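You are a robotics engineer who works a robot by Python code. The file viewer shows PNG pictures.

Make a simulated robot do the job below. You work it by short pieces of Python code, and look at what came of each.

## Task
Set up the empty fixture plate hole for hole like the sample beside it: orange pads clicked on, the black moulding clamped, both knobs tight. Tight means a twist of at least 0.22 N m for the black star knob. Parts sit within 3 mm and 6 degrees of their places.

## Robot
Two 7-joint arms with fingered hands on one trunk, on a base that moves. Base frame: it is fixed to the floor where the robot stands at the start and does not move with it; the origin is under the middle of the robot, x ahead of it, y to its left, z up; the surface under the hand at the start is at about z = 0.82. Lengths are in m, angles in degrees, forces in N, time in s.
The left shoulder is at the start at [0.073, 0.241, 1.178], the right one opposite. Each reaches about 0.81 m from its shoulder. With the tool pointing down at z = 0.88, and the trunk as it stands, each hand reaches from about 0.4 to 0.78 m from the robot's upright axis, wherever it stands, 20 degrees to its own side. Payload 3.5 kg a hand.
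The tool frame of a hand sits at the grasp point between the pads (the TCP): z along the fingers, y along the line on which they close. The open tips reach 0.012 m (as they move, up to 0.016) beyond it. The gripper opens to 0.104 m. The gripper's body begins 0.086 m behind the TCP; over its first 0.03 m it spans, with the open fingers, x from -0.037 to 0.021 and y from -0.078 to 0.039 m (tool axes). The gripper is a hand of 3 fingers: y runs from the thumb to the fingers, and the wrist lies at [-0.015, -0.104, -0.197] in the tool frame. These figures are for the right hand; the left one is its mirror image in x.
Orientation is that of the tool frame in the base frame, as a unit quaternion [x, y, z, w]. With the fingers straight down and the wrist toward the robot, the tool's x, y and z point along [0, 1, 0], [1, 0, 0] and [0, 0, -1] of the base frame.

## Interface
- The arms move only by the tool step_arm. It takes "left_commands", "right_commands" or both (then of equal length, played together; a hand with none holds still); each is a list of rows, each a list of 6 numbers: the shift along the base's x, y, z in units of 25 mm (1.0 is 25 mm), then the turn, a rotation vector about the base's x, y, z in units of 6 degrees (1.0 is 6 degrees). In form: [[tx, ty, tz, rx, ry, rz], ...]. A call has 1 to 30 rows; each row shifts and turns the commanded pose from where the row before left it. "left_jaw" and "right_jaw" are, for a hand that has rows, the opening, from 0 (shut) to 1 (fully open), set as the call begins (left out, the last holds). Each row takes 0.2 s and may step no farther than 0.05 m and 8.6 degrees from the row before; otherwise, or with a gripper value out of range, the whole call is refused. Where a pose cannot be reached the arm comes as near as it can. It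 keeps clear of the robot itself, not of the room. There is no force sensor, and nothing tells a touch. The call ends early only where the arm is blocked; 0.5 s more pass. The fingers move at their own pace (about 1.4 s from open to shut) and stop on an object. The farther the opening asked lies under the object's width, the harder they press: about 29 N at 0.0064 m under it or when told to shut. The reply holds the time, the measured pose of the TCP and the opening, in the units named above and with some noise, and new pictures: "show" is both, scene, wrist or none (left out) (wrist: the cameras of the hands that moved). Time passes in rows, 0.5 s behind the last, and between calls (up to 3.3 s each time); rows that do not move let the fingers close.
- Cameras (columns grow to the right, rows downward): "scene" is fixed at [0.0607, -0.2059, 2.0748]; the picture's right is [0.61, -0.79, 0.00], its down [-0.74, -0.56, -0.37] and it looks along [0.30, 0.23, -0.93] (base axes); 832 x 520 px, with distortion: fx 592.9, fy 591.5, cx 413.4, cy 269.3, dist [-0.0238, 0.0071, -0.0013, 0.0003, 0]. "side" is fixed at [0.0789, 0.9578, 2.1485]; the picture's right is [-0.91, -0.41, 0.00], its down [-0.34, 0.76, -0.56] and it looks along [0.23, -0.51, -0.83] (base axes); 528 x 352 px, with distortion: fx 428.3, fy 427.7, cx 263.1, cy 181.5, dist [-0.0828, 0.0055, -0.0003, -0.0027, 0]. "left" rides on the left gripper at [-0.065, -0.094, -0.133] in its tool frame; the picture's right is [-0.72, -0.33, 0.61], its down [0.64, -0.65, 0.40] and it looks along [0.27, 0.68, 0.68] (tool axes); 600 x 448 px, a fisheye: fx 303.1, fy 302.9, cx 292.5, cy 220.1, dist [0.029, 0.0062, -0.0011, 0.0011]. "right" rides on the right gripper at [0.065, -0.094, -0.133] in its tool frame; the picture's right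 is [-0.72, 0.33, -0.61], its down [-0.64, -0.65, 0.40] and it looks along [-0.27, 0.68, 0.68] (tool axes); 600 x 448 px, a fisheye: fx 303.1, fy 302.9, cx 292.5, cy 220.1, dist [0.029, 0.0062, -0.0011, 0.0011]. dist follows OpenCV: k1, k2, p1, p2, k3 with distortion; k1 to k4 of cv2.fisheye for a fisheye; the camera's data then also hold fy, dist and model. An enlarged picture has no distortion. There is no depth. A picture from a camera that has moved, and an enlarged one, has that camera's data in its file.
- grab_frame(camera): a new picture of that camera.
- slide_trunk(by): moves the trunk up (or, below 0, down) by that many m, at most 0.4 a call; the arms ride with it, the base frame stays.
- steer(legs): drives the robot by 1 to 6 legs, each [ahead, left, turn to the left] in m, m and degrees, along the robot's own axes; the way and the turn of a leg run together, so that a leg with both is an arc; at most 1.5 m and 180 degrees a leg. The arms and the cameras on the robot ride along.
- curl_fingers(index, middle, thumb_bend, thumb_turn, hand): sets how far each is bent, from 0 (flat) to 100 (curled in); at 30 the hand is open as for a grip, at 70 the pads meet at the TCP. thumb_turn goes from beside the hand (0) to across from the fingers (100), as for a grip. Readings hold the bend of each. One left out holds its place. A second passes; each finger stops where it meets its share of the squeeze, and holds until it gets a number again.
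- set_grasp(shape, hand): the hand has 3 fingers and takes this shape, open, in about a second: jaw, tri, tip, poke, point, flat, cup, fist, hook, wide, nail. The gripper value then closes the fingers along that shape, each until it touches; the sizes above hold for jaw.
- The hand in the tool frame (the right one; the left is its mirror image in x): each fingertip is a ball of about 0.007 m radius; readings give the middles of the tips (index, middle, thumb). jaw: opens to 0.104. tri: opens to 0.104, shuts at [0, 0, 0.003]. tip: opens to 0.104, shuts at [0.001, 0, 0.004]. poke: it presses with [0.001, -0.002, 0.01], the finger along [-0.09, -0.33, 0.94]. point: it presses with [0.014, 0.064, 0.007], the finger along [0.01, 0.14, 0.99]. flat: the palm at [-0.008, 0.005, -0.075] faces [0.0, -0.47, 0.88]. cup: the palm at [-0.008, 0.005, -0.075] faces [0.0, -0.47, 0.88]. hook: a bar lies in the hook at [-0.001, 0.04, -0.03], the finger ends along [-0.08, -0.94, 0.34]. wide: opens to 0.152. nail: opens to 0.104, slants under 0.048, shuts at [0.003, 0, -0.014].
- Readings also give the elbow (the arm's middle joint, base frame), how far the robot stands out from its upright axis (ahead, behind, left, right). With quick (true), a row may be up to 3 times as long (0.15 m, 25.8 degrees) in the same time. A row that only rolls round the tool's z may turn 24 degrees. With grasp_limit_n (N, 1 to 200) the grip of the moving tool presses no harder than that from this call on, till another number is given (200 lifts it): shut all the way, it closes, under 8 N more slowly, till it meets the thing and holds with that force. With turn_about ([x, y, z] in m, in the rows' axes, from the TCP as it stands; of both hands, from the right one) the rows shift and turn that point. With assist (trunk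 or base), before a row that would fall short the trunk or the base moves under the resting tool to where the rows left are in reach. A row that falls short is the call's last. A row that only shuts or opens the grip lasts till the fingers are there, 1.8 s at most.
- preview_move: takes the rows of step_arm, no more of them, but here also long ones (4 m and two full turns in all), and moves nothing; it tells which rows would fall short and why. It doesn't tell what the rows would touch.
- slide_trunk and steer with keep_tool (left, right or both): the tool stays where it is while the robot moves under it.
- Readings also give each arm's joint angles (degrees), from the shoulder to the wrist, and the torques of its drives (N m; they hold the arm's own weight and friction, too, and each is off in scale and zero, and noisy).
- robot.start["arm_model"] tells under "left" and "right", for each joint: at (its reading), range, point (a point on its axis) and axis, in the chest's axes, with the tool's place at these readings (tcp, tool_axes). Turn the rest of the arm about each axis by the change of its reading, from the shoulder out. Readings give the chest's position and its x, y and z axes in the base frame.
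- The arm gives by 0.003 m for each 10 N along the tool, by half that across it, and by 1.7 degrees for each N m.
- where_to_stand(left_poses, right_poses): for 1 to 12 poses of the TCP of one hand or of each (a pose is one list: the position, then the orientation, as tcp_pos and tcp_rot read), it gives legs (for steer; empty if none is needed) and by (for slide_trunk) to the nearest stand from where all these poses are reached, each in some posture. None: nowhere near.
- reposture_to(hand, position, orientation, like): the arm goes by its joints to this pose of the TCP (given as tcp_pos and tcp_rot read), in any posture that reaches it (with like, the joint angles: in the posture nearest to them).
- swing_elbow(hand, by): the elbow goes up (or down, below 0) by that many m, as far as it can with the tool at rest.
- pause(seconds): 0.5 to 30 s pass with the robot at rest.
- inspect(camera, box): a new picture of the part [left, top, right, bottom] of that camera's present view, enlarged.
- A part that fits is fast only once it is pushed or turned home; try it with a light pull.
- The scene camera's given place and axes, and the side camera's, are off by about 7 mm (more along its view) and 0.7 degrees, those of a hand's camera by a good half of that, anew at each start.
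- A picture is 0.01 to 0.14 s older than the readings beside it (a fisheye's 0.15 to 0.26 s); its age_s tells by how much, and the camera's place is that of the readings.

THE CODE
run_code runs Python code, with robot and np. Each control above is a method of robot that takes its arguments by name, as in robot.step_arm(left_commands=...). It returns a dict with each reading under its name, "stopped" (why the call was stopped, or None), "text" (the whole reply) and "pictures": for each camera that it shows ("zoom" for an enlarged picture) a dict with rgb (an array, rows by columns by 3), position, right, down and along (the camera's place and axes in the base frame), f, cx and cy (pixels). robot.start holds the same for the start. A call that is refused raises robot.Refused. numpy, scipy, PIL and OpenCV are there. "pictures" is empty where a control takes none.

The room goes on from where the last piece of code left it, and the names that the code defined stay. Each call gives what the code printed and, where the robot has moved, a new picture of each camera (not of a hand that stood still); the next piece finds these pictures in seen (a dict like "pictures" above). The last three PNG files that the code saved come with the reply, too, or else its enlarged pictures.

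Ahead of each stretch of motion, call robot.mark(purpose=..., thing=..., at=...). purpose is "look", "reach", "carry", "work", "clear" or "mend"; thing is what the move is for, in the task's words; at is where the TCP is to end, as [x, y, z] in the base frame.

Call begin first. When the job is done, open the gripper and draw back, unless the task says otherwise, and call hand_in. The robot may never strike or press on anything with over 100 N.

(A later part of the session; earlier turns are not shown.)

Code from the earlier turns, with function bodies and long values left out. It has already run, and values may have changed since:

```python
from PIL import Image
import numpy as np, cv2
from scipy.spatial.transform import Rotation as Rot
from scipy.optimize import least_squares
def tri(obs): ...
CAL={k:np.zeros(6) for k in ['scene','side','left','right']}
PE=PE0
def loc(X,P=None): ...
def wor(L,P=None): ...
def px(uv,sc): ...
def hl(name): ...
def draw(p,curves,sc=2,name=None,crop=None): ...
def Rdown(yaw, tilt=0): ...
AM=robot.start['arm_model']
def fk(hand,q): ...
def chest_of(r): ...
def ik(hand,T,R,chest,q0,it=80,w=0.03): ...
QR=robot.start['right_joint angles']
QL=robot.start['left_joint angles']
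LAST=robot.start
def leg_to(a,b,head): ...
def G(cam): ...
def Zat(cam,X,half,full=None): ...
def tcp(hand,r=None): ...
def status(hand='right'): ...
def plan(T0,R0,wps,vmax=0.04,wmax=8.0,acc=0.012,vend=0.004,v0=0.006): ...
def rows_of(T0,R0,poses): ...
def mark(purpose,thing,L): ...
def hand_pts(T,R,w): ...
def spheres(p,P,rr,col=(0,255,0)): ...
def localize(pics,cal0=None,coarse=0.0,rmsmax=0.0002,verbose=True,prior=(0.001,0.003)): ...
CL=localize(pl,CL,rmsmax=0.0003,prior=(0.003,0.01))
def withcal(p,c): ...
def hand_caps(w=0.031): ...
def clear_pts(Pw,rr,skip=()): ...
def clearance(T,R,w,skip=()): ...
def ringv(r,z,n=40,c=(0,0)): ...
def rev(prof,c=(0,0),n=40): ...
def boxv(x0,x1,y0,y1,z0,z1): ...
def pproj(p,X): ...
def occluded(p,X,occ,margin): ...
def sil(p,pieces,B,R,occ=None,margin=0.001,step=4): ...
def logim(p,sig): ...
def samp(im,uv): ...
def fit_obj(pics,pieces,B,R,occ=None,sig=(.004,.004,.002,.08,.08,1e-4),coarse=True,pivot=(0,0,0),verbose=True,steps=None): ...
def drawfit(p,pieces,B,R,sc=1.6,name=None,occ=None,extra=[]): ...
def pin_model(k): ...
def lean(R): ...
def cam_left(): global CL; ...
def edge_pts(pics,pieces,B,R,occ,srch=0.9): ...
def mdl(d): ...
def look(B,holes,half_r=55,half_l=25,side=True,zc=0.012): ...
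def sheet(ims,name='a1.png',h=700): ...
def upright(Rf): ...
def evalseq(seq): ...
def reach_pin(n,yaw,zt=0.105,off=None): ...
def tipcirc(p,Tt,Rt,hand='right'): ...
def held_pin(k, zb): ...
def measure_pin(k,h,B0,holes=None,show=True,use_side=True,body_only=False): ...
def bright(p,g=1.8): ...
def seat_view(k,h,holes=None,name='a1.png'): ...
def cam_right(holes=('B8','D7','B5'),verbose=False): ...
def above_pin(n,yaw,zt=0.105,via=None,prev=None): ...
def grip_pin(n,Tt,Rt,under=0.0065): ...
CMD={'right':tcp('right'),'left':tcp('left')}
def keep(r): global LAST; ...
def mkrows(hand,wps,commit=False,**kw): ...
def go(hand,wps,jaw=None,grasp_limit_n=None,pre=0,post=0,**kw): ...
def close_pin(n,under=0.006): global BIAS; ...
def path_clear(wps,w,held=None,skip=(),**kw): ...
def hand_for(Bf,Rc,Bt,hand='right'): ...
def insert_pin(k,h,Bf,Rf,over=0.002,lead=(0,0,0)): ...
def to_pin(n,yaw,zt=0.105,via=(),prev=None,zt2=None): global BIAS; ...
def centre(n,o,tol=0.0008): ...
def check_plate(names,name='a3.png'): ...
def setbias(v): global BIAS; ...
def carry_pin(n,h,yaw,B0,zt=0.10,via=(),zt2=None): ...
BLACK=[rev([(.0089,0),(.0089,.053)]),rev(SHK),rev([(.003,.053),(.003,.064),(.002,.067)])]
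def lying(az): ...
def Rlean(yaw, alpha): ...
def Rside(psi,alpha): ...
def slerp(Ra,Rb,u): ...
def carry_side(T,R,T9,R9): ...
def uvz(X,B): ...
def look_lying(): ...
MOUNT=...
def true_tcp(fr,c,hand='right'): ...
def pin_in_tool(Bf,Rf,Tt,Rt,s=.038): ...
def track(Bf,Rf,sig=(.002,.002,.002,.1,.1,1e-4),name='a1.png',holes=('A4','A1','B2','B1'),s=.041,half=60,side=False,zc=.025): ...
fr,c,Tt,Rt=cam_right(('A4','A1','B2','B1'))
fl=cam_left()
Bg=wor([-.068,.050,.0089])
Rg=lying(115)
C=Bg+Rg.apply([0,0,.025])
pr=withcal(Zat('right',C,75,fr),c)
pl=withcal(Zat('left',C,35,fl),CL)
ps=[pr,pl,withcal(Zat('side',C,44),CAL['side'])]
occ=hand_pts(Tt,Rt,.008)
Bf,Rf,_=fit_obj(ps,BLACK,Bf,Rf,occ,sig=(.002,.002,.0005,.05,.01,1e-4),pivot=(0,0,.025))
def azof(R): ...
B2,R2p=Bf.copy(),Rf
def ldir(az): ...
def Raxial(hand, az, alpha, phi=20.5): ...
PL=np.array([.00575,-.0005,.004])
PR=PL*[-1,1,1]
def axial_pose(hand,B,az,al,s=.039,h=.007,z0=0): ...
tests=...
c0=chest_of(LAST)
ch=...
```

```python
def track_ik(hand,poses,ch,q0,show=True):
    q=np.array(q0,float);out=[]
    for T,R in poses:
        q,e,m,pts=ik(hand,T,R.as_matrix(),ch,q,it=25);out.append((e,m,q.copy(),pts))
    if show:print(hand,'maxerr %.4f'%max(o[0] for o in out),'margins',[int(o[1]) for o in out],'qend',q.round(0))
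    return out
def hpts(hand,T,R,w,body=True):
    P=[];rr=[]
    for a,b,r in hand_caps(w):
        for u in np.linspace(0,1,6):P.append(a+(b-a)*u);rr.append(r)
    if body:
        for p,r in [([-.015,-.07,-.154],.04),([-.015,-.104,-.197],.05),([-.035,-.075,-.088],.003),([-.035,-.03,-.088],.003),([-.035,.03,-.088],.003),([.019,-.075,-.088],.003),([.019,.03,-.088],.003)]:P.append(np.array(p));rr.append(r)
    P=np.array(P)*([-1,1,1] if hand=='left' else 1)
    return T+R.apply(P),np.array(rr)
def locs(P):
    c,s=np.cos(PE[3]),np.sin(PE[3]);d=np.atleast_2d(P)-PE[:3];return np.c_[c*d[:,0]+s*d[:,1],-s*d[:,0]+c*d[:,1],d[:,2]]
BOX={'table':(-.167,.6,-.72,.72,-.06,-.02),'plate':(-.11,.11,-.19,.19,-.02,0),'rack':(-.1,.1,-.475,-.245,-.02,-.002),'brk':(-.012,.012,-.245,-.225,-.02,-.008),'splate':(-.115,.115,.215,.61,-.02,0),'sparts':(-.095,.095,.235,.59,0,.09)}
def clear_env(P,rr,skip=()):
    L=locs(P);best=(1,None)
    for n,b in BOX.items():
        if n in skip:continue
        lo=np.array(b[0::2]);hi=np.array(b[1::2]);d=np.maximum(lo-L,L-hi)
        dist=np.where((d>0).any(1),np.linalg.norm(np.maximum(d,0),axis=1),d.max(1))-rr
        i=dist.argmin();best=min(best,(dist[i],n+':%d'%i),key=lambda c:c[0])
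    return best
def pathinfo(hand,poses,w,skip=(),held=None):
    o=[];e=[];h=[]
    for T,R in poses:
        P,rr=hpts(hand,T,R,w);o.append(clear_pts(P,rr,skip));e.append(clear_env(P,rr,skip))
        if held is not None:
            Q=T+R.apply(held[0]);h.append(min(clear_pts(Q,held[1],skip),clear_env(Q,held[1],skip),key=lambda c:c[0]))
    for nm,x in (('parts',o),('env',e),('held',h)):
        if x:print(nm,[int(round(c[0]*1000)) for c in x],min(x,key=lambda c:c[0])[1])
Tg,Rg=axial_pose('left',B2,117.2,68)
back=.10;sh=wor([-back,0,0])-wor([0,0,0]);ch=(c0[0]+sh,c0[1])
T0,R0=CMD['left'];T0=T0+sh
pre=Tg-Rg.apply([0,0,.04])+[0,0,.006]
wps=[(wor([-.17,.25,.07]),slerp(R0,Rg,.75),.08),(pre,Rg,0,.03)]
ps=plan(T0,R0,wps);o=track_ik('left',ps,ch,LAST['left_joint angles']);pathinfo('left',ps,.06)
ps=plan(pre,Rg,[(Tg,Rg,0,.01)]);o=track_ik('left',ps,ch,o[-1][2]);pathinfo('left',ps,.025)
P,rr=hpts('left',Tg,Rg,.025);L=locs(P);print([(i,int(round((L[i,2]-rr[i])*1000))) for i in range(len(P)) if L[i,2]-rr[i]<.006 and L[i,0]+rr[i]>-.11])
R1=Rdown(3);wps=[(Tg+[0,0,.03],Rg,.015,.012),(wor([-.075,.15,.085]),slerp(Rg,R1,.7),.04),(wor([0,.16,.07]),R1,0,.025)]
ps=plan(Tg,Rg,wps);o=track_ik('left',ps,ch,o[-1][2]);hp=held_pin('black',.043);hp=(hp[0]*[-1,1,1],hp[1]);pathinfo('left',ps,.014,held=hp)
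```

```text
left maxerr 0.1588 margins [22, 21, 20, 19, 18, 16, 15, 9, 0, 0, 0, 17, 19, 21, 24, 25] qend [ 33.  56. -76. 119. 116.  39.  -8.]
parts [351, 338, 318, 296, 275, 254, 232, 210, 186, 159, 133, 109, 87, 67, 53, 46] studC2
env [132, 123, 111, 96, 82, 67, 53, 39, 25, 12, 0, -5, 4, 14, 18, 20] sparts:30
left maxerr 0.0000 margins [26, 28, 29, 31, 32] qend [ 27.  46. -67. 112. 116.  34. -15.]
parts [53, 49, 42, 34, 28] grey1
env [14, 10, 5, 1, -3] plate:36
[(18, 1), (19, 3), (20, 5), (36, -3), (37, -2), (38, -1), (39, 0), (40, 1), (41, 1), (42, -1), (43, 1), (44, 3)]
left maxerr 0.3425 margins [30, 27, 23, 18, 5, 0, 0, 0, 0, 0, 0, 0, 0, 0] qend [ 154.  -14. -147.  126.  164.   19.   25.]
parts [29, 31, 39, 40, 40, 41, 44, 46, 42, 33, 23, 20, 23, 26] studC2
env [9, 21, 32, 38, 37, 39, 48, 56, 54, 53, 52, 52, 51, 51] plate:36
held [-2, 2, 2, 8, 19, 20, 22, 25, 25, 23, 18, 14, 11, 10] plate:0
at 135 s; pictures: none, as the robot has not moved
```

```python
rng=np.random.default_rng(1)
def sols(hand,T,R,ch,n=25):
    rg=np.array(AM[hand]['range']);out=[]
    for i in range(n):
        q,e,m,pts=ik(hand,T,R.as_matrix(),ch,rg[:,0]+rng.random(7)*(rg[:,1]-rg[:,0]),it=70)
        if e<.001 and m>5 and not any(np.abs(q-o[0]).max()<20 for o in out):out.append((q,m,pts))
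    return sorted(out,key=lambda o:-o[1])
for nm,T,R in [('grasp',Tg,Rg),('C1 0',wor([0,.16,.06]),Rdown(0)),('C1 -30',wor([0,.16,.06]),Rdown(-30)),('C1 30',wor([0,.16,.06]),Rdown(30))]:
    print(nm)
    for q,m,pts in sols('left',T,R,ch)[:6]:print('  ',q.round(0),int(m),(loc(pts[3])*1000).round(0))
for oo in o[:8]:print(oo[2].round(0))
```

```text
grasp
   [ -5.  11. -14. 112.  52. -16.  16.] 32 [-524.  294.   44.]
   [  1.  26. -28. 112. -19.  -9.  98.] 32 [-492.  363.   61.]
   [  -4.   17.  -19.  112. -143.   11. -144.] 20 [-514.  321.   48.]
   [  -7.  -14.    5.  112. -116.   40.  164.] 7 [-532.  171.   49.]
C1 0
   [ 78.  40. -79. 108.  40. -77.  69.] 36 [-245.  417.  256.]
   [  94.   40. -100.  108. -134.   68. -101.] 29 [-233.  418.  314.]
   [ 50.  27. -41. 108.  23. -92.  44.] 22 [-279.  362.  144.]
C1 -30
   [ 75.  45. -74. 103.  56. -59.  30.] 40 [-264.  439.  254.]
   [ 53.  35. -42. 103.  46. -76.  15.] 38 [-283.  399.  168.]
   [  95.   46. -101.  103. -119.   46. -140.] 31 [-250.  441.  321.]
C1 30
   [ 103.   29. -111.  103. -127.   82.  -68.] 32 [-202.  364.  349.]
   [ 86.  31. -89. 102.  42. -94. 101.] 20 [-213.  375.  279.]
   [  36.  -12.  -13.  103.  150.  102. -148.] 11 [-317.  176.   92.]
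   [  64.   26.  -61.  102.   23. -106.   83.] 9 [-238.  354.  192.]
   [  38.   -5.  -19.  102.  -23. -106.   39.] 9 [-306.  209.   92.]
[ 28.  47. -67. 114. 119.  34. -17.]
[ 30.  48. -68. 116. 123.  36. -20.]
[ 37.  52. -74. 121. 134.  39. -27.]
[ 48.  55. -83. 125. 146.  43. -34.]
[ 63.  57. -94. 129. 158.  48. -40.]
[  85.   56. -113.  131.  164.   52.  -40.]
[ 112.   47. -138.  134.  164.   55.  -30.]
[ 129.   35. -147.  137.  164.   55.  -20.]
at 135 s; pictures: none, as the robot has not moved
```

```python
mark('mend','black pin',[-.169,.071,.067])
leg=leg_to(-.55,0,0);print(leg)
r=keep(robot.steer(legs=[leg]));print(r['robot x, y, heading'],loc(np.r_[r['robot x, y, heading'][:2],0]))
CMD['right']=tcp('right');CMD['left']=tcp('left');status('right');status('left')
```

```text
[-0.0964816425256033, -0.0016793698292243118, -0.2329171900184761]
[-0.264, -0.0653, 12.6] [-0.5467 -0.0028 -0.8402]
right loc [-165.7   68.2   67.8] yaw 17.5 lean [-0.15 -0.17] w 0.0074 bend [70.0, 54.0, 69.0, 100.0] 
   q [83.4, 6.6, -92.9, 118.2, 37.8, -94.8, 91.4] tau [10.92, -2.24, 3.37, 1.84, -0.64, -0.02, -0.19] 
   tips [[7.9, 8.9, 3.3], [-10.6, 27.6, 3.9], [-1.5, -11.3, 3.9]] t 136.2
left loc [-244.   437.1  169.2] yaw -50.3 lean [0.06 0.25] w 0.1035 bend [30.0, 30.0, 30.0, 97.0] 
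   q [83.8, 116.4, -75.1, 120.8, 124.7, -63.2, -52.4] tau [1.05, 3.42, 5.49, -1.3, 0.43, 0.45, 0.02] 
   tips [[-5.7, 58.2, 2.9], [11.2, 58.5, 3.8], [-0.4, -58.7, 1.9]] t 136.2
at 136 s; pictures: scene, right, left, side
```

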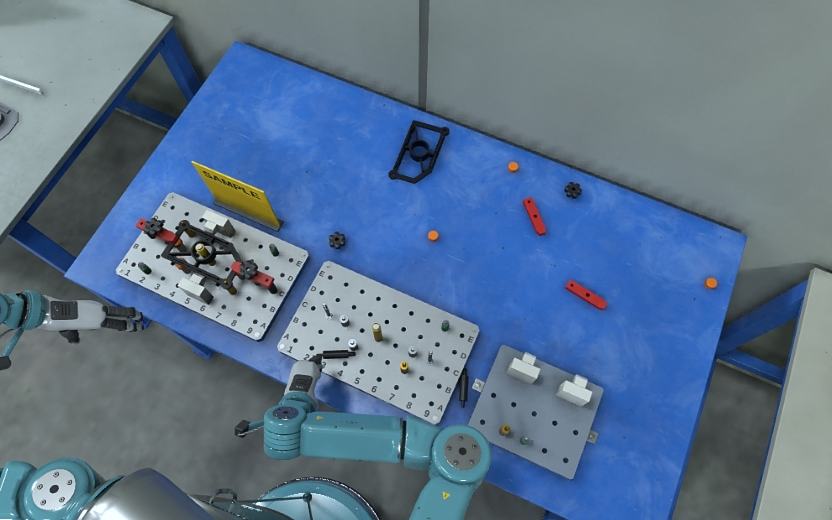

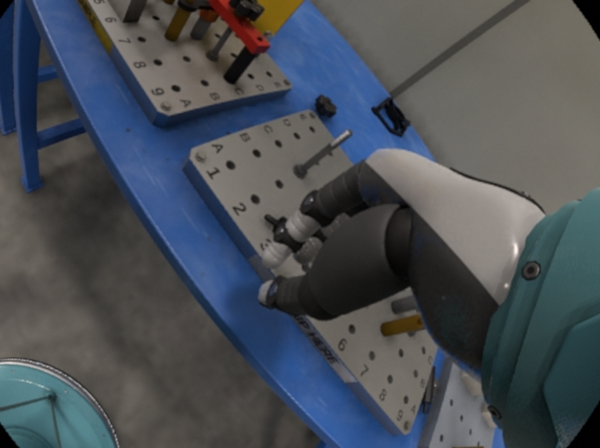

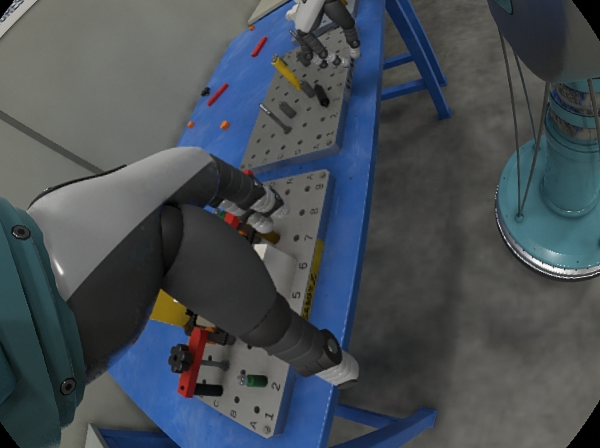

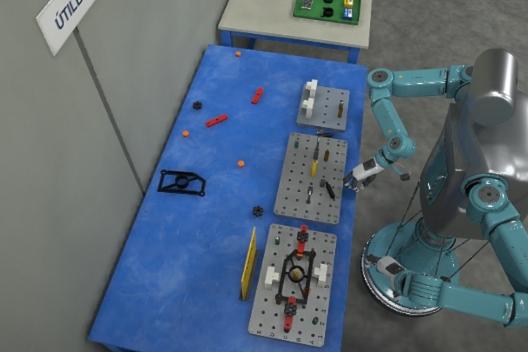

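```python
ch=chest_of(LAST);T0,R0=CMD['left']
def prev(hand,poses,T0=None,R0=None,n=600):
    if T0 is None:T0,R0=CMD[hand]
    t=robot.preview_move(**{hand+'_commands':rows_of(T0,R0,poses)})['text'];print(t.split('\n')[0][:n]);return t.startswith('every row')
def sub(ps,k): return ps[k-1::k]+([ps[-1]] if len(ps)%k else [])
for al in (60,68):
  Tg,Rg=axial_pose('left',B2,117.2,al);pre=Tg-Rg.apply([0,0,.04])+[0,0,.006]
  for via in ([-.20,.25,.06,.75],[-.20,.3,.09,.3]):
    p1=plan(T0,R0,[(wor(via[:3]),slerp(R0,Rg,via[3]),.08),(pre,Rg,0,.03)])
    R1=Rdown(0);p3=plan(Tg,Rg,[(Tg+[0,0,.03],Rg,.015,.012),(wor([-.075,.15,.085]),slerp(Rg,R1,.7),.04),(wor([0,.16,.07]),R1,0,.025)])
    print(al,via,len(p1),len(p3));prev('left',p1+[(Tg,Rg)]+p3[1:][:29-len(p1)])
p=Zat('scene',wor([-.03,-.21,-.01]),70);Image.fromarray(p['rgb']).save('a1.png')
```

```text
60 [-0.2, 0.25, 0.06, 0.75] 16 12
left hand would fall short: row 9, 10, 11, 12, 13, 14, 15, 16, 17, 25, 26, 27, 28 (row 9: joint 3, 5 at its end (1 is at the shoulder); short by 0.003 m and 1.0 degrees; another posture of the arm reaches the last pose; with assist the robot looks for a place from which the rows are in reach)
60 [-0.2, 0.3, 0.09, 0.3] 16 12
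every row is in reach
68 [-0.2, 0.25, 0.06, 0.75] 16 14
left hand would fall short: row 9, 10, 11, 12, 13, 14, 15, 16, 17 (row 9: joint 3, 5 at its end (1 is at the shoulder); short by 0.008 m and 2.0 degrees; another posture of the arm reaches the last pose; with assist the robot looks for a place from which the rows are in reach)
68 [-0.2, 0.3, 0.09, 0.3] 17 14
left hand would fall short: row 10, 11, 12, 13, 14, 15, 16, 17, 18 (row 10: joint 3, 5 at its end (1 is at the shoulder); short by 0.022 m and 6.0 degrees; another posture of the arm reaches the last pose; with assist the robot looks for a place from which the rows are in reach)
at 136 s; pictures: scene, side, a1.png
```

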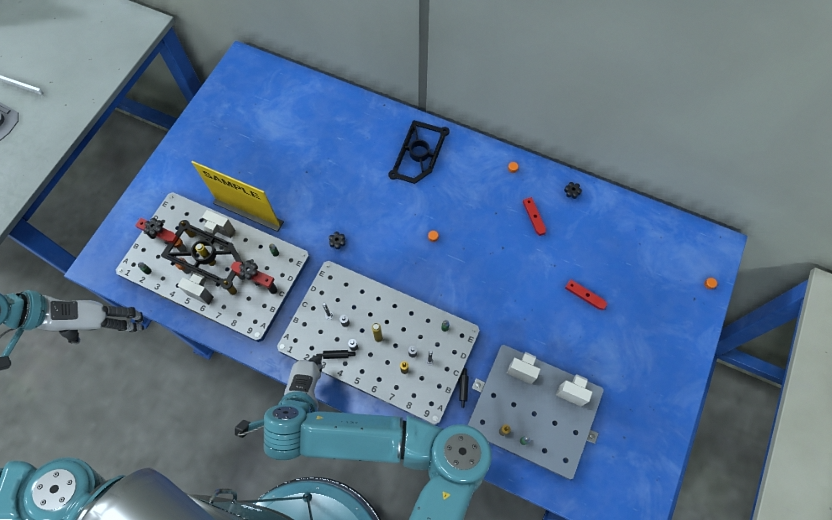

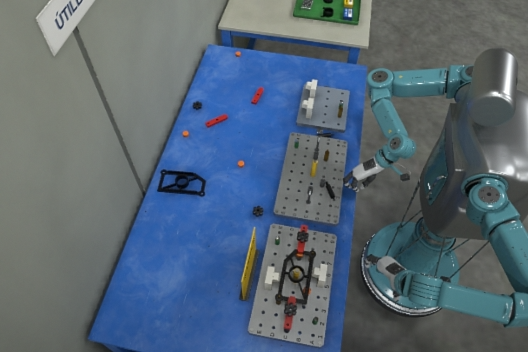

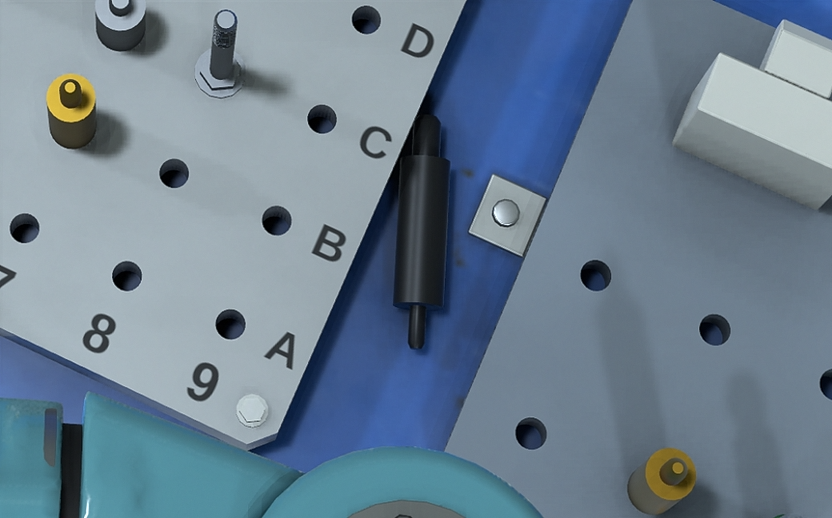

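```python
Tg,Rg=axial_pose('left',B2,117.2,66)
def fkw(hand,q,ch):
    t,R,pts,_=fk(hand,q);return ch[0]+ch[1]@t,Rot.from_matrix(ch[1]@R),pts@ch[1].T+ch[0]
q0=np.array(LAST['left_joint angles'])
for d,up in ((.05,.025),(.08,.04)):
  pre=Tg-Rg.apply([0,0,d])+[0,0,up];print('pre',(loc(pre)*1000).round(0))
  for q,m,pts in sols('left',pre,Rg,ch,40):
    ps=[fkw('left',q0+(q-q0)*u,ch)[:2] for u in np.linspace(0,1,13)]
    print(q.round(0),int(m),'elbow',(loc(pts[3])*1000).round(0));print('   ',[(loc(p[0])*1000).round(0).astype(int).tolist() for p in ps[2:-1:2]]);pathinfo('left',ps,.104)
```

```text
pre [-101.  118.   59.]
[ 34.  61. -74. 126. 124.  39. -16.] 18 elbow [-394.  490.  187.]
    [[-183, 383, 144], [-140, 319, 118], [-113, 254, 96], [-100, 195, 81], [-96, 148, 69]]
parts [335, 297, 259, 220, 182, 148, 117, 90, 68, 51, 39, 35, 37] studC2
env [119, 88, 62, 42, 31, 23, 15, 24, 36, 29, 15, 6, 19] sparts:76
[-12.   6.  -1. 126.  53. -33.  14.] 18 elbow [-551.  272.   47.]
    [[-181, 368, 133], [-146, 262, 95], [-135, 152, 80], [-127, 77, 91], [-109, 65, 97]]
parts [335, 287, 233, 177, 127, 93, 85, 75, 76, 72, 69, 40, 37] studC2
env [119, 84, 51, 24, 19, 59, 59, 57, 69, 66, 65, 52, 19] sparts:18
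[ -10.   22.  -10.  126. -143.   21. -140.] 18 elbow [-538.  346.   62.]
    [[-107, 485, 147], [15, 400, 189], [27, 257, 241], [-40, 149, 251], [-92, 95, 189]]
parts [335, 322, 298, 261, 216, 170, 132, 110, 100, 93, 79, 50, 37] studC2
env [119, 56, 16, 22, 37, 53, 67, 69, 72, 66, 57, 41, 19] sparts:0
[ -9.  28. -15. 126.  23. -18.  57.] 18 elbow [-528.  374.   71.]
    [[-183, 399, 126], [-136, 322, 80], [-112, 225, 50], [-105, 142, 46], [-100, 103, 57]]
parts [335, 301, 261, 216, 168, 121, 78, 46, 31, 28, 26, 26, 37] studC2
env [119, 80, 42, 8, -17, -12, 19, 26, 24, 36, 38, 33, 19] sparts:20
[  2.  47. -34. 126. -36. -21. 130.] 18 elbow [-475.  449.  119.]
    [[-192, 445, 117], [-132, 412, 72], [-84, 338, 38], [-64, 247, 26], [-73, 167, 37]]
parts [335, 323, 306, 282, 253, 218, 181, 142, 102, 66, 39, 29, 37] studC2
env [119, 77, 35, -5, -30, -50, -51, -51, -32, -13, -6, 1, 19] sparts:2
[ -3.  40. -26. 126. -18. -17. 106.] 18 elbow [-498.  424.   99.]
    [[-187, 429, 121], [-129, 380, 74], [-89, 296, 40], [-75, 207, 30], [-82, 143, 42]]
parts [335, 315, 290, 257, 219, 178, 136, 95, 59, 33, 22, 26, 37] studC2
env [119, 77, 35, -3, -29, -46, -52, -21, -4, 3, 5, 12, 19] sparts:19
pre [-114.  142.   86.]
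[ 25.  67. -62. 132. 126.  36. -17.] 12 elbow [-423.  508.  207.]
    [[-190, 382, 148], [-152, 318, 125], [-129, 254, 108], [-118, 199, 98], [-113, 160, 93]]
parts [335, 298, 261, 225, 189, 157, 129, 106, 87, 73, 65, 60, 61] studC2
env [119, 92, 68, 50, 38, 32, 27, 34, 47, 49, 41, 28, 21] sparts:33
[-13.   5.   6. 132.  56. -40.  15.] 12 elbow [-559.  270.   48.]
    [[-186, 361, 136], [-157, 252, 103], [-151, 144, 97], [-144, 77, 116], [-122, 76, 125]]
parts [335, 285, 231, 178, 133, 109, 107, 101, 106, 100, 97, 64, 61] studC2
env [119, 87, 58, 36, 38, 72, 77, 79, 87, 89, 86, 61, 21] sparts:33
[ -13.   26.   -5.  132. -140.   24. -137.] 12 elbow [-549.  368.   74.]
    [[-109, 481, 151], [9, 391, 198], [13, 249, 257], [-60, 150, 273], [-111, 105, 213]]
parts [335, 321, 295, 257, 211, 166, 134, 122, 121, 119, 108, 80, 61] studC2
env [119, 58, 20, 29, 47, 66, 84, 88, 92, 87, 76, 49, 21] sparts:0
[-12.  36. -12. 132.  18. -18.  70.] 12 elbow [-533.  412.   95.]
    [[-189, 404, 128], [-145, 333, 85], [-121, 242, 57], [-113, 163, 56], [-111, 126, 74]]
parts [335, 304, 268, 227, 183, 138, 98, 66, 46, 39, 41, 46, 61] studC2
env [119, 82, 46, 14, -11, -26, 10, 30, 37, 41, 36, 24, 21] sparts:20
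[-10.  42. -16. 132.   1. -17.  91.] 12 elbow [-520.  435.  110.]
    [[-190, 417, 125], [-141, 358, 82], [-110, 272, 53], [-100, 190, 49], [-103, 143, 67]]
parts [335, 311, 282, 245, 204, 161, 119, 83, 56, 42, 40, 46, 61] studC2
env [119, 81, 44, 9, -18, -35, -25, 3, 20, 25, 24, 19, 21] sparts:18
[ -2.  54. -29. 132. -34. -22. 133.] 12 elbow [-484.  476.  148.]
    [[-198, 445, 120], [-142, 414, 79], [-97, 345, 50], [-78, 258, 43], [-86, 184, 59]]
parts [335, 325, 310, 287, 259, 226, 191, 153, 116, 83, 60, 54, 61] studC2
env [119, 80, 41, 4, -21, -40, -46, -47, -35, -13, 6, 15, 21] sparts:18
at 136 s; pictures: none, as the robot has not moved
```

```python
def go2(wl,wr,jl=None,jr=None,post=0,kl={},kr={},check=True,**ex):
    pl=plan(*CMD['left'],wl,**kl);pr=plan(*CMD['right'],wr,**kr)
    rl=rows_of(*CMD['left'],pl);rr=rows_of(*CMD['right'],pr);N=max(len(rl),len(rr))
    rl=rl+[[0.]*6]*(N-len(rl)+post);rr=rr+[[0.]*6]*(N-len(rr)+post);assert len(rl)<=30,len(rl)
    if check:
        t=robot.preview_move(left_commands=rl,right_commands=rr)['text'];assert t.startswith('every row'),t
    a=dict(left_commands=rl,right_commands=rr,**ex)
    if jl is not None:a['left_jaw']=float(jl)
    if jr is not None:a['right_jaw']=float(jr)
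    CMD['left']=pl[-1];CMD['right']=pr[-1]
    return keep(robot.step_arm(**a))
T0,R0=CMD['left'];Tr,Rr=CMD['right']
wl=[(wor([-.215,.31,.085]),slerp(R0,Rg,.3),0)]
wr=[(wor([-.135,-.06,.10]),Rdown(55),0)]
pathinfo('left',plan(T0,R0,wl),.104);pathinfo('right',plan(Tr,Rr,wr),.085)
mark('mend','black pin',loc(Tg))
r=go2(wl,wr,jl=.026/.104,jr=.8,grasp_limit_n=200,kl=dict(vend=.012),kr=dict(vend=.008));status('left');status('right')
ch=chest_of(LAST);q0=np.array(LAST['left_joint angles'])
pre=Tg-Rg.apply([0,0,.045])+[0,0,.02];print('pre',(loc(pre)*1000).round(0))
for q,m,pts in sols('left',pre,Rg,ch,40):
    if q[5]>0:continue
    ps=[fkw('left',q0+(q-q0)*u,ch)[:2] for u in np.linspace(0,1,13)]
    print(q.round(0),int(m),'elbow',(loc(pts[3])*1000).round(0));print('   ',[(loc(p[0])*1000).round(0).astype(int).tolist() for p in ps[2:-1:2]]);pathinfo('left',ps,.026)
```

```text
parts [327, 310, 285, 257, 236, 222, 216] studC2
env [115, 105, 91, 75, 63, 55, 52] sparts:24
parts [69, 66, 64, 67, 74, 77, 77, 75] grey1
env [58, 61, 66, 72, 79, 83, 87, 88] plate:18
left loc [-215.5  310.    85. ] yaw -33.3 lean [  2.21 -19.72] w 0.0244 bend [64.0, 61.0, 61.0, 100.0] 
   q [77.2, 107.9, -96.0, 132.7, 123.9, -23.1, -39.5] tau [3.05, 4.73, 5.27, 0.4, 0.36, 0.35, -0.02] 
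   tips [[-6.3, 16.2, 2.5], [11.3, 19.4, 4.5], [-1.4, -17.6, 2.1]] t 138.0
right loc [-135.8  -60.4   99.9] yaw 55.0 lean [-0.21  0.09] w 0.0851 bend [38.0, 38.0, 37.0, 99.0] 
   q [91.7, 43.7, -91.5, 127.6, 62.0, -56.4, 35.5] tau [10.94, -0.42, 3.88, 1.01, -0.18, 0.36, -0.06] 
   tips [[5.6, 47.9, 3.9], [-10.9, 49.1, 3.8], [0.0, -50.0, 2.5]] t 138.0
pre [-99. 114.  52.]
[-11.  16.  -8. 124.  45. -23.  28.] 19 elbow [-543.  320.   54.]
    [[-197, 243, 66], [-186, 160, 59], [-176, 83, 71], [-154, 39, 92], [-119, 49, 96]]
parts [243, 210, 177, 151, 134, 119, 106, 101, 96, 86, 70, 59, 59] grey1
env [74, 60, 50, 59, 68, 68, 73, 81, 84, 82, 79, 58, 22] sparts:76
[ -7.  29. -17. 124.  16. -16.  65.] 19 elbow [-521.  379.   73.]
    [[-196, 262, 60], [-179, 194, 45], [-164, 124, 46], [-145, 77, 60], [-119, 71, 69]]
parts [243, 216, 187, 159, 135, 117, 104, 85, 74, 66, 58, 58, 59] studC2
env [74, 58, 46, 39, 44, 49, 47, 49, 53, 58, 55, 48, 22] sparts:76
[ -3.  38. -25. 124. -15. -16. 102.] 19 elbow [-500.  415.   92.]
    [[-197, 276, 54], [-175, 222, 33], [-155, 160, 28], [-136, 109, 38], [-115, 91, 51]]
parts [243, 221, 197, 172, 147, 123, 103, 89, 78, 68, 61, 60, 59] studC2
env [74, 58, 45, 34, 28, 25, 26, 24, 28, 36, 39, 38, 22] sparts:76
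at 138 s; pictures: scene, right, left, side
```

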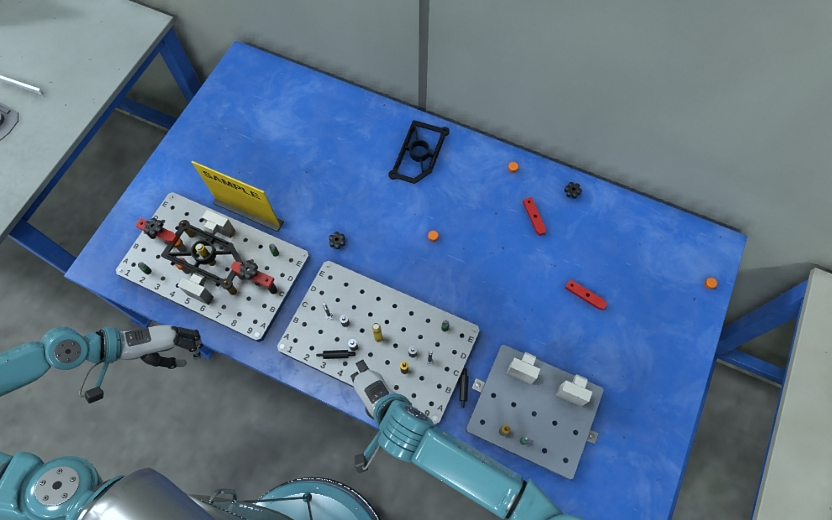

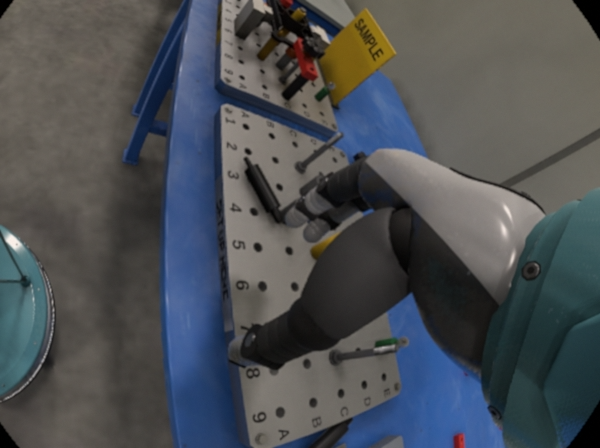

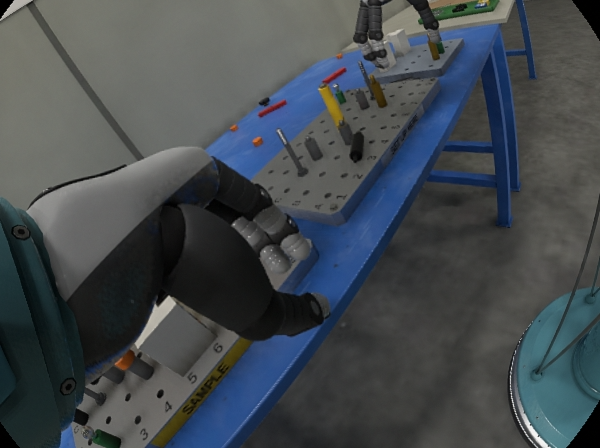

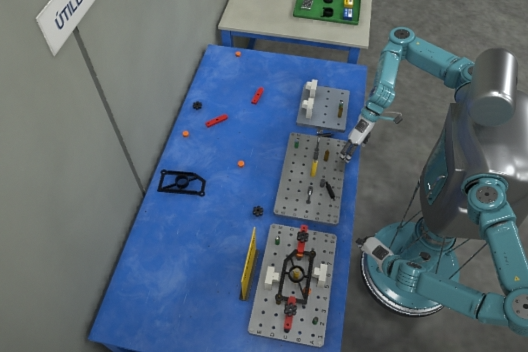

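```python
mark('mend','black pin',loc(Tg))
r=keep(robot.reposture_to(hand='left',position=[float(v) for v in pre],orientation=[float(v) for v in Rg.as_quat()],like=[-9,23,-13,124,30,-19,48]))
CMD['left']=(pre.copy(),Rg);status('left')
R1=Rdown(0);p3=plan(Tg,Rg,[(Tg+[0,0,.03],Rg,.015,.012),(wor([-.075,.15,.085]),slerp(Rg,R1,.7),.04),(wor([0,.16,.07]),R1,0,.025)])
prev('left',plan(pre,Rg,[(Tg,Rg,0,.012)])+p3+[(wor([0,.16,.035]),R1)])
```

```text
left loc [-99.  114.9  50.7] yaw 18.5 lean [ 23.8  -46.68] w 0.026 bend [60.0, 60.0, 60.0, 100.0] 
   q [-9.1, 23.5, -13.2, 123.9, 32.0, -18.2, 45.8] tau [4.22, 2.57, 2.01, 4.91, 0.03, 0.89, -0.01] 
   tips [[-5.3, 19.5, 4.2], [11.5, 19.4, 4.3], [-0.3, -21.0, 3.0]] t 141.3
every row is in reach
at 141 s; pictures: scene, left, side
```

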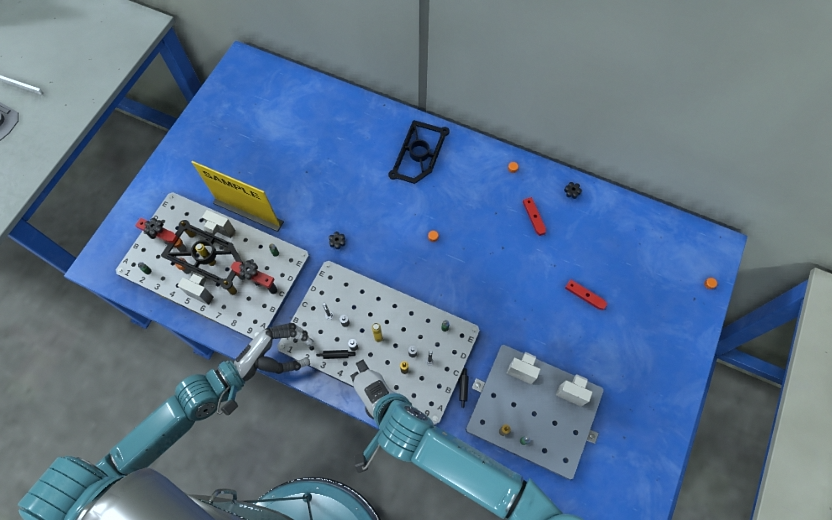

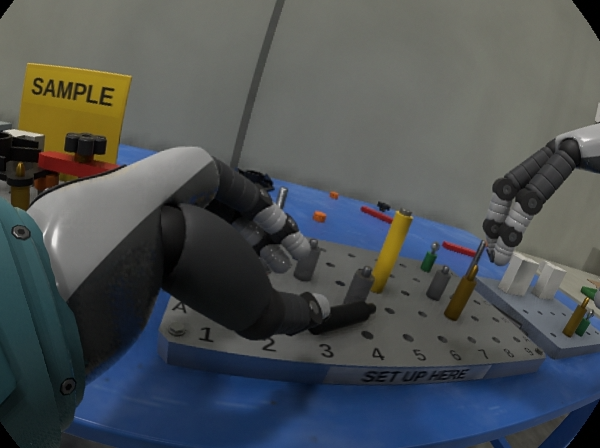

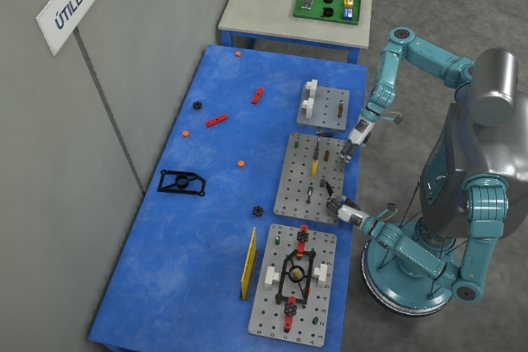

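```python
def cam_h(hand,holes,half=60,coarse=.012,verbose=True):
    f=G(hand);pics=[Zat(hand,wor(hl(n)),half,f) for n in holes]
    c=localize(pics,coarse=coarse,prior=(.003,.008),verbose=False,rmsmax=.0003)
    c=localize(pics,c,prior=(.003,.008),verbose=verbose,rmsmax=.0003)
    Tt,Rt=true_tcp(f,c,hand);return f,c,Tt,Rt
fl,cl,Tl,Rl=cam_h('left',['A4','A6','B5','A1','A8'])
fr,cr,Tr,Rr=cam_h('right',['A2','A5','A8','B1'])
T,R=tcp('left');print('true-read',(loc(Tl)-loc(T))*1000,np.degrees((Rl*R.inv()).as_rotvec()),'true-cmd',(loc(Tl)-loc(CMD['left'][0]))*1000,np.degrees((Rl*CMD['left'][1].inv()).as_rotvec()))
pl=withcal(Zat('left',Tl,65,fl),cl);pr=withcal(Zat('right',Tl,35,fr),cr);psd=withcal(Zat('side',Tl,44),CAL['side']);psc=withcal(Zat('scene',Tl,70),CAL['scene'])
sheet([draw(bright(p,1.5),tipcirc(p,Tl,Rl,'left'),1.3) for p in (pl,pr)],'a1.png',h=780)
sheet([draw(bright(p,1.2),tipcirc(p,Tl,Rl,'left'),2) for p in (psd,psc)],'a2.png',h=600)
```

```text
left holes 34 rms mm 0.034 dcal [ 1.08 -0.07  1.71] [-0.28  0.27 -0.05]
right holes 16 rms mm 0.042 dcal [0.15 0.67 1.21] [-0.    0.09 -0.07]
true-read [-0.1826 -1.7716 -0.6339] [-0.0797  0.3879 -0.0666] true-cmd [ 0.1849 -0.8273 -1.9367] [-0.2703  0.4037 -0.1884]
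at 141 s; pictures: a1.png, a2.png
```

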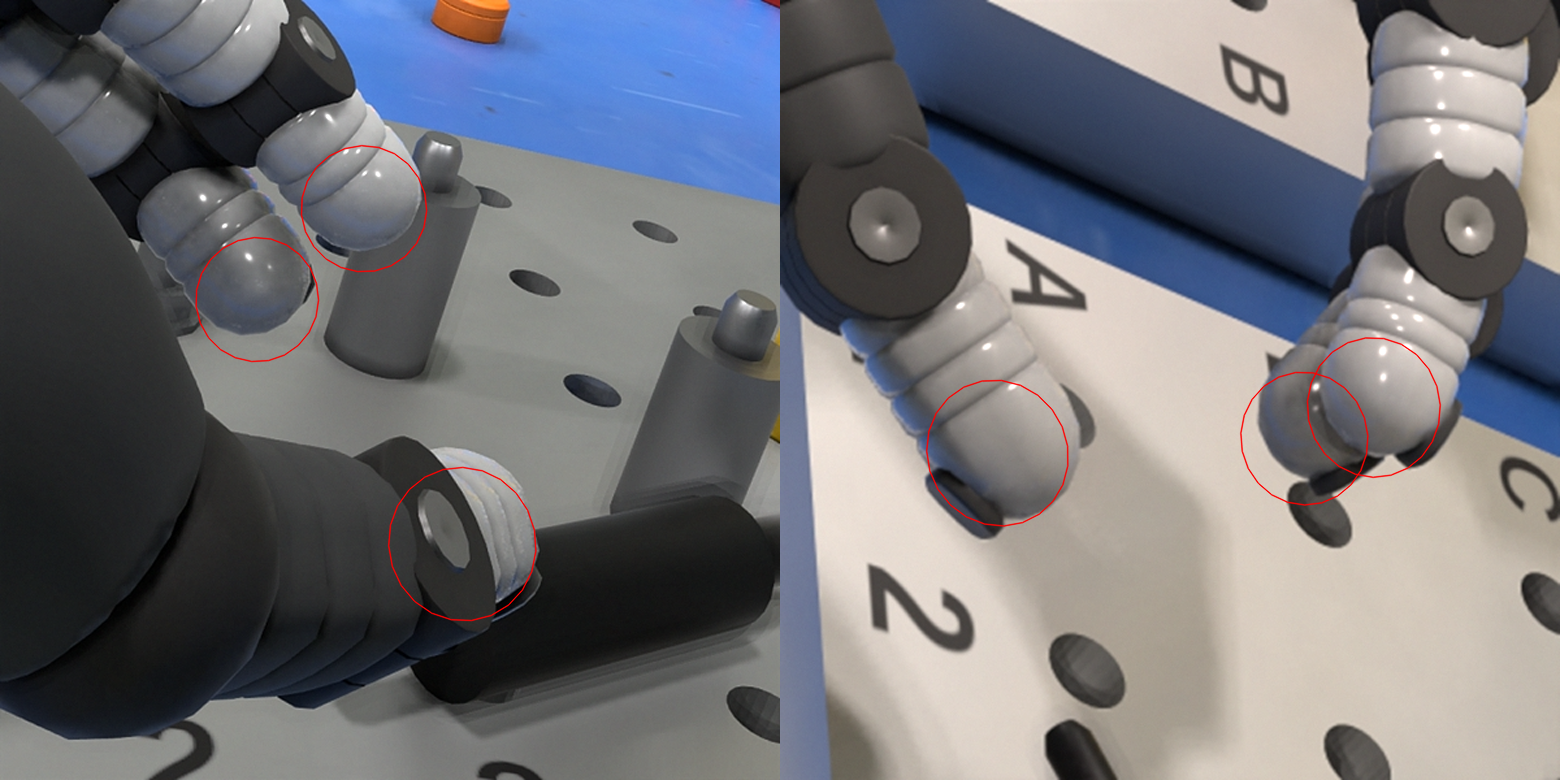

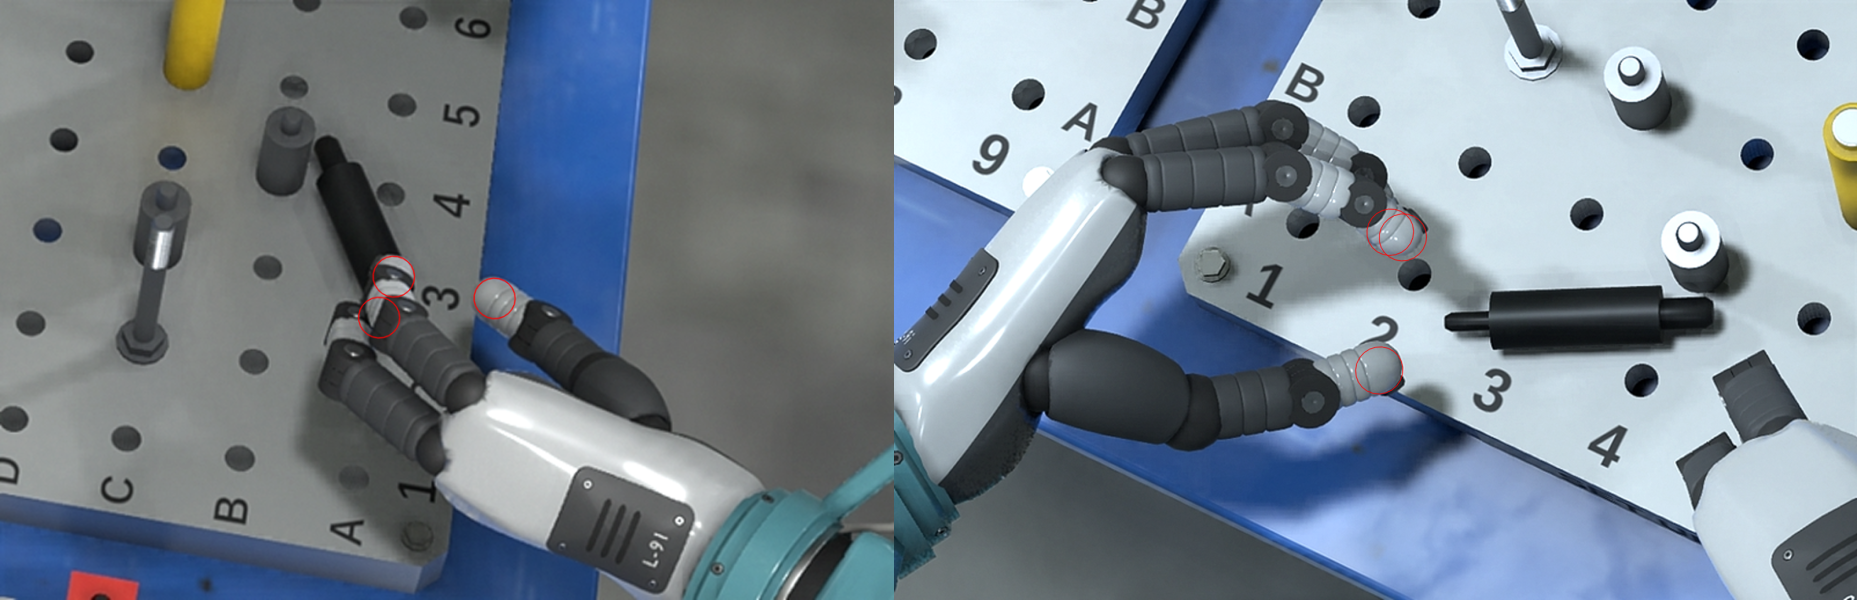

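```python
def fit_ball(ps,C,r,arcs=None,verbose=True):
    # refine a ball centre from its outline in several pictures (strongest edge near the predicted outline)
    C=np.array(C)
    for it in range(4):
        D=[]
        for k,p in enumerate(ps):
            v=C-p['position'];d=np.linalg.norm(v);v/=d;e1=np.cross(v,p['down']);e1/=np.linalg.norm(e1);e2=np.cross(v,e1)
            ang=np.radians(np.arange(0,360,4));N3=np.outer(np.cos(ang),e1)+np.outer(np.sin(ang),e2)
            uv=pproj(p,C+r*N3);c=pproj(p,C);n=uv-c;k_=np.linalg.norm(n,axis=1).mean()/r/1000;n/=np.linalg.norm(n,axis=1)[:,None]
            th=np.degrees(np.arctan2(n[:,1],n[:,0]))%360;a0,a1=arcs[k];m=((th-a0)%360)<=((a1-a0)%360)
            w=(1.0 if it==0 else .6)*k_;s=np.linspace(-w,w,25);im=logim(p,.8);q=uv[:,None]+n[:,None]*s[None,:,None]
            g=np.linalg.norm(samp(im,q+n[:,None])-samp(im,q-n[:,None]),axis=2);j=g.argmax(1);m&=(j>0)&(j<24)
            D.append((N3[m],n[m],(uv+n*s[j][:,None])[m],k_))
        f=lambda x:np.concatenate([((pproj(p,x[:3]+x[3]*d[0])-d[2])*d[1]).sum(1)/d[3]/.15 for p,d in zip(ps,D)]+[[(x[3]-r)/.0002]])
        o=least_squares(f,np.r_[C,r],x_scale=.001,loss='cauchy');C=o.x[:3];r=o.x[3]
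    return C,r
tips=np.array(LAST['left_fingertips']);XS=[]
for n,a,b,r,arcs,tp in zip(['index','middle','thumb'],[(363,192),(250,275),(468,525)],[(603,393),(540,417),(227,447)],[.0067,.0067,.0074],[[(330,140),(70,220)],[(320,150),(90,220)],[(290,20),(320,80)]],tips):
    X,res=tri([(pl,px(a,1.3)),(pr,px(b,1.3))]);X2,r2=fit_ball([pl,pr],X,r,arcs);XS.append(X2)
    print(n,(loc(X)*1000).round(1),(loc(X2)*1000).round(1),'r %.2f'%(r2*1000),'tool diff',((Rl.inv().apply(X2-Tl)-tp)*1000).round(1),'local diff',((loc(X2)-loc(Tl+Rl.apply(tp)))*1000).round(1))
sheet([draw(bright(p,1.5),spheres(p,np.array(XS),[.0068,.0068,.0074]),1.3) for p in (pl,pr)],'a1.png',h=780)
```

```text
index [-80.5 113.5  60.8] [-80.5 114.   61.1] r 6.83 tool diff [-1.3  1.  -1.7] local diff [0.  1.1 2.1]
middle [-77.7 122.5  46.9] [-77.7 122.7  47.2] r 6.89 tool diff [-1.5  1.9 -2.1] local diff [0.6 1.6 2.7]
thumb [-116.6  104.    44.2] [-116.9  105.5   43.3] r 7.95 tool diff [-0.   0.6 -1.4] local diff [-0.   1.3  0.8]
at 141 s; pictures: a1.png
```

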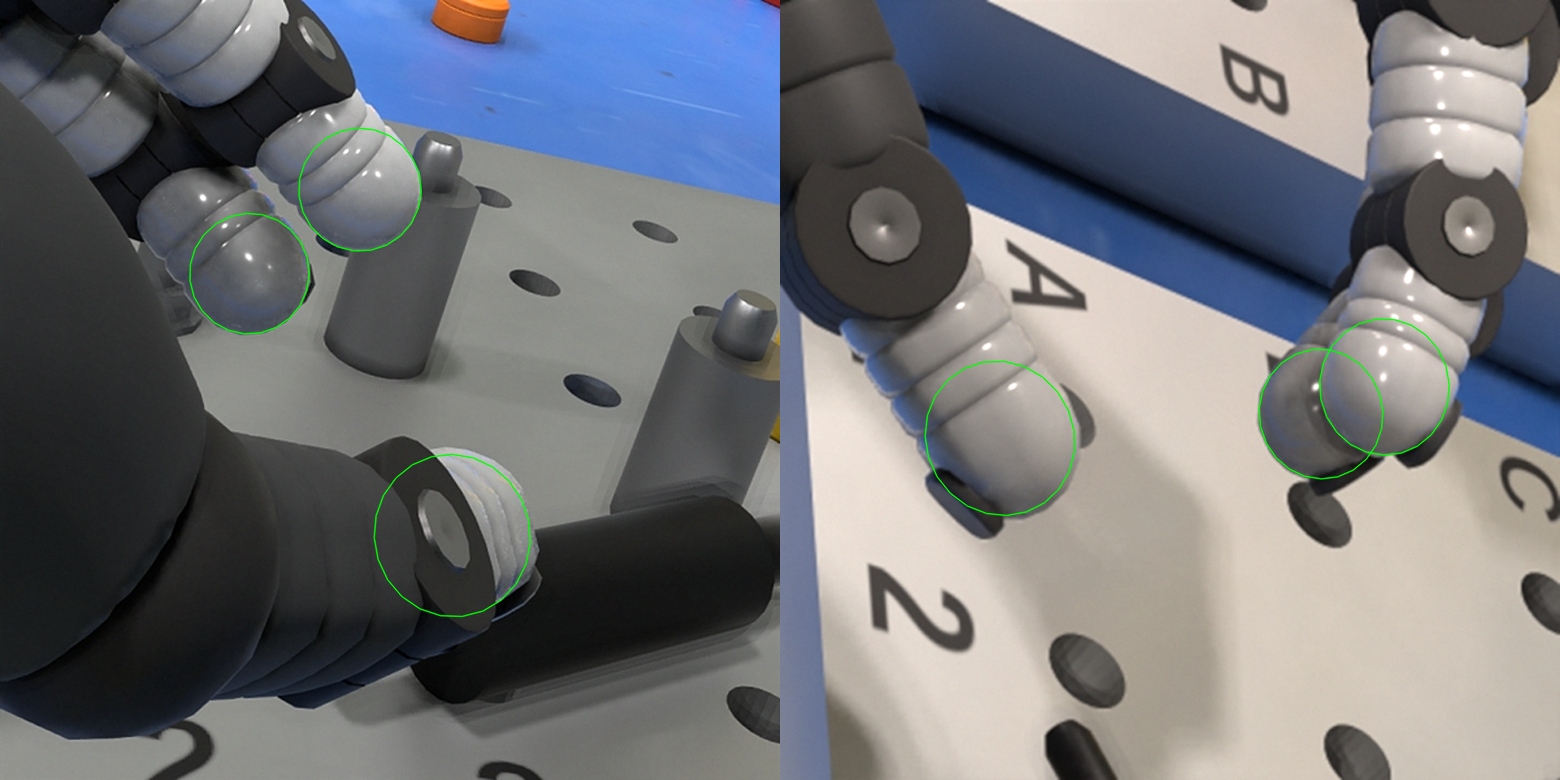

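```python
MOUNT['left']=(MOUNT['left'][0]-np.array([-.0010,.0012,-.0017]),MOUNT['left'][1]) if not globals().get('_mfix') else MOUNT['left'];_mfix=True
Tl,Rl=true_tcp(fl,cl,'left');BL=Tl-CMD['left'][0];print('bias',(loc(Tl)-loc(CMD['left'][0]))*1000)
Rg=Raxial('left',117.2,66,18.5);Tg=B2+ldir(117.2)*.039;Tg[2]=PE[2]+.0075;Tg=Tg-Rg.apply([.0057,-.0008,.0038])
mark('mend','black pin',loc(Tg))
go('left',[(Tg-BL-Rg.apply([0,0,.012])+[0,0,.006],Rg,.008,.015),(Tg-BL,Rg,0,.005)],vend=.003,post=2);status('left')
def look_left(holes=('A4','A6','B5','A1','A8'),B=None,R=None,sig=(.001,.001,.001,.05,.05,1e-4),s=.039,w=.026,hl_=60,hr=35,rh=('A2','A5','A8','B1'),zc=.03):
    global fl,cl,Tl,Rl,fr,cr,pl,pr
    fl,cl,Tl,Rl=cam_h('left',holes);fr,cr,Tr,Rr=cam_h('right',rh)
    C=B+R.apply([0,0,zc]);pl=withcal(Zat('left',C,hl_,fl),cl);pr=withcal(Zat('right',C,hr,fr),cr)
    occ=hpts('left',Tl,Rl,w,False)
    Bf,Rf,_=fit_obj([pl,pr],BLACK,B,R,occ,sig=sig,pivot=(0,0,s))
    tp=Tl+Rl.apply(LAST['left_fingertips']);q=Rf.inv().apply(tp-Bf)
    print('tips local',(locs(tp)*1000).round(1).tolist());print('tips s',(q[:,2]*1000).round(1),'radial',(np.hypot(q[:,0],q[:,1])*1000).round(1))
    ax=Rl.inv().apply(Rf.apply([0,0,1]));b=Rl.inv().apply(Bf-Tl);g=b+ax*(.0038-b[2])/ax[2]
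    print('base',(loc(Bf)*1000).round(1),'az %.1f elev %.1f'%(azof(Rf),np.degrees(np.arcsin(Rf.apply([0,0,1])[2]))),'axis at tips (tool)',(g*1000).round(1),'axis dir',ax.round(3),'true-cmd',((loc(Tl)-loc(CMD['left'][0]))*1000).round(1))
    sheet([drawfit(bright(p,1.5),BLACK,Bf,Rf,1.3,None,occ,tipcirc(p,Tl,Rl,'left')) for p in (pl,pr)],'a1.png',h=780)
    return Bf,Rf
Bf,Rf=look_left(B=B2,R=R2p)
```

```text
bias [ 0.4348  0.422  -0.0114]
left loc [-80.   77.6  13.9] yaw 19.4 lean [ 23.95 -46.47] w 0.026 bend [60.0, 60.0, 60.0, 100.0] 
   q [-4.7, 15.9, -18.0, 114.2, 28.4, -15.7, 43.2] tau [3.85, 1.37, 0.78, 3.9, -0.09, 0.42, -0.13] 
   tips [[-5.3, 19.5, 4.2], [11.5, 19.4, 4.3], [-0.7, -19.7, 2.3]] t 143.3
left holes 27 rms mm 0.020 dcal [0.2 0.8 1.4] [-0.21  0.18  0.12]
right holes 15 rms mm 0.045 dcal [0.43 0.72 1.24] [ 0.02  0.03 -0.05]
fit [(135, 0.89, -0.0), (226, 0.83, 0.03)]
tips local [[-61.0, 77.8, 24.1], [-59.3, 85.9, 9.5], [-96.8, 69.2, 9.6]]
tips s [32.3 38.8 40.8] radial [21.7 20.7 20.2]
base [-60.4  41.9   9.1] az 116.7 elev -0.2 axis at tips (tool) [ 5.7 -0.5  3.8] axis dir [ 0.391 -0.126 -0.912] true-cmd [0.6 0.7 1.4]
at 143 s; pictures: scene, left, side, a1.png
```

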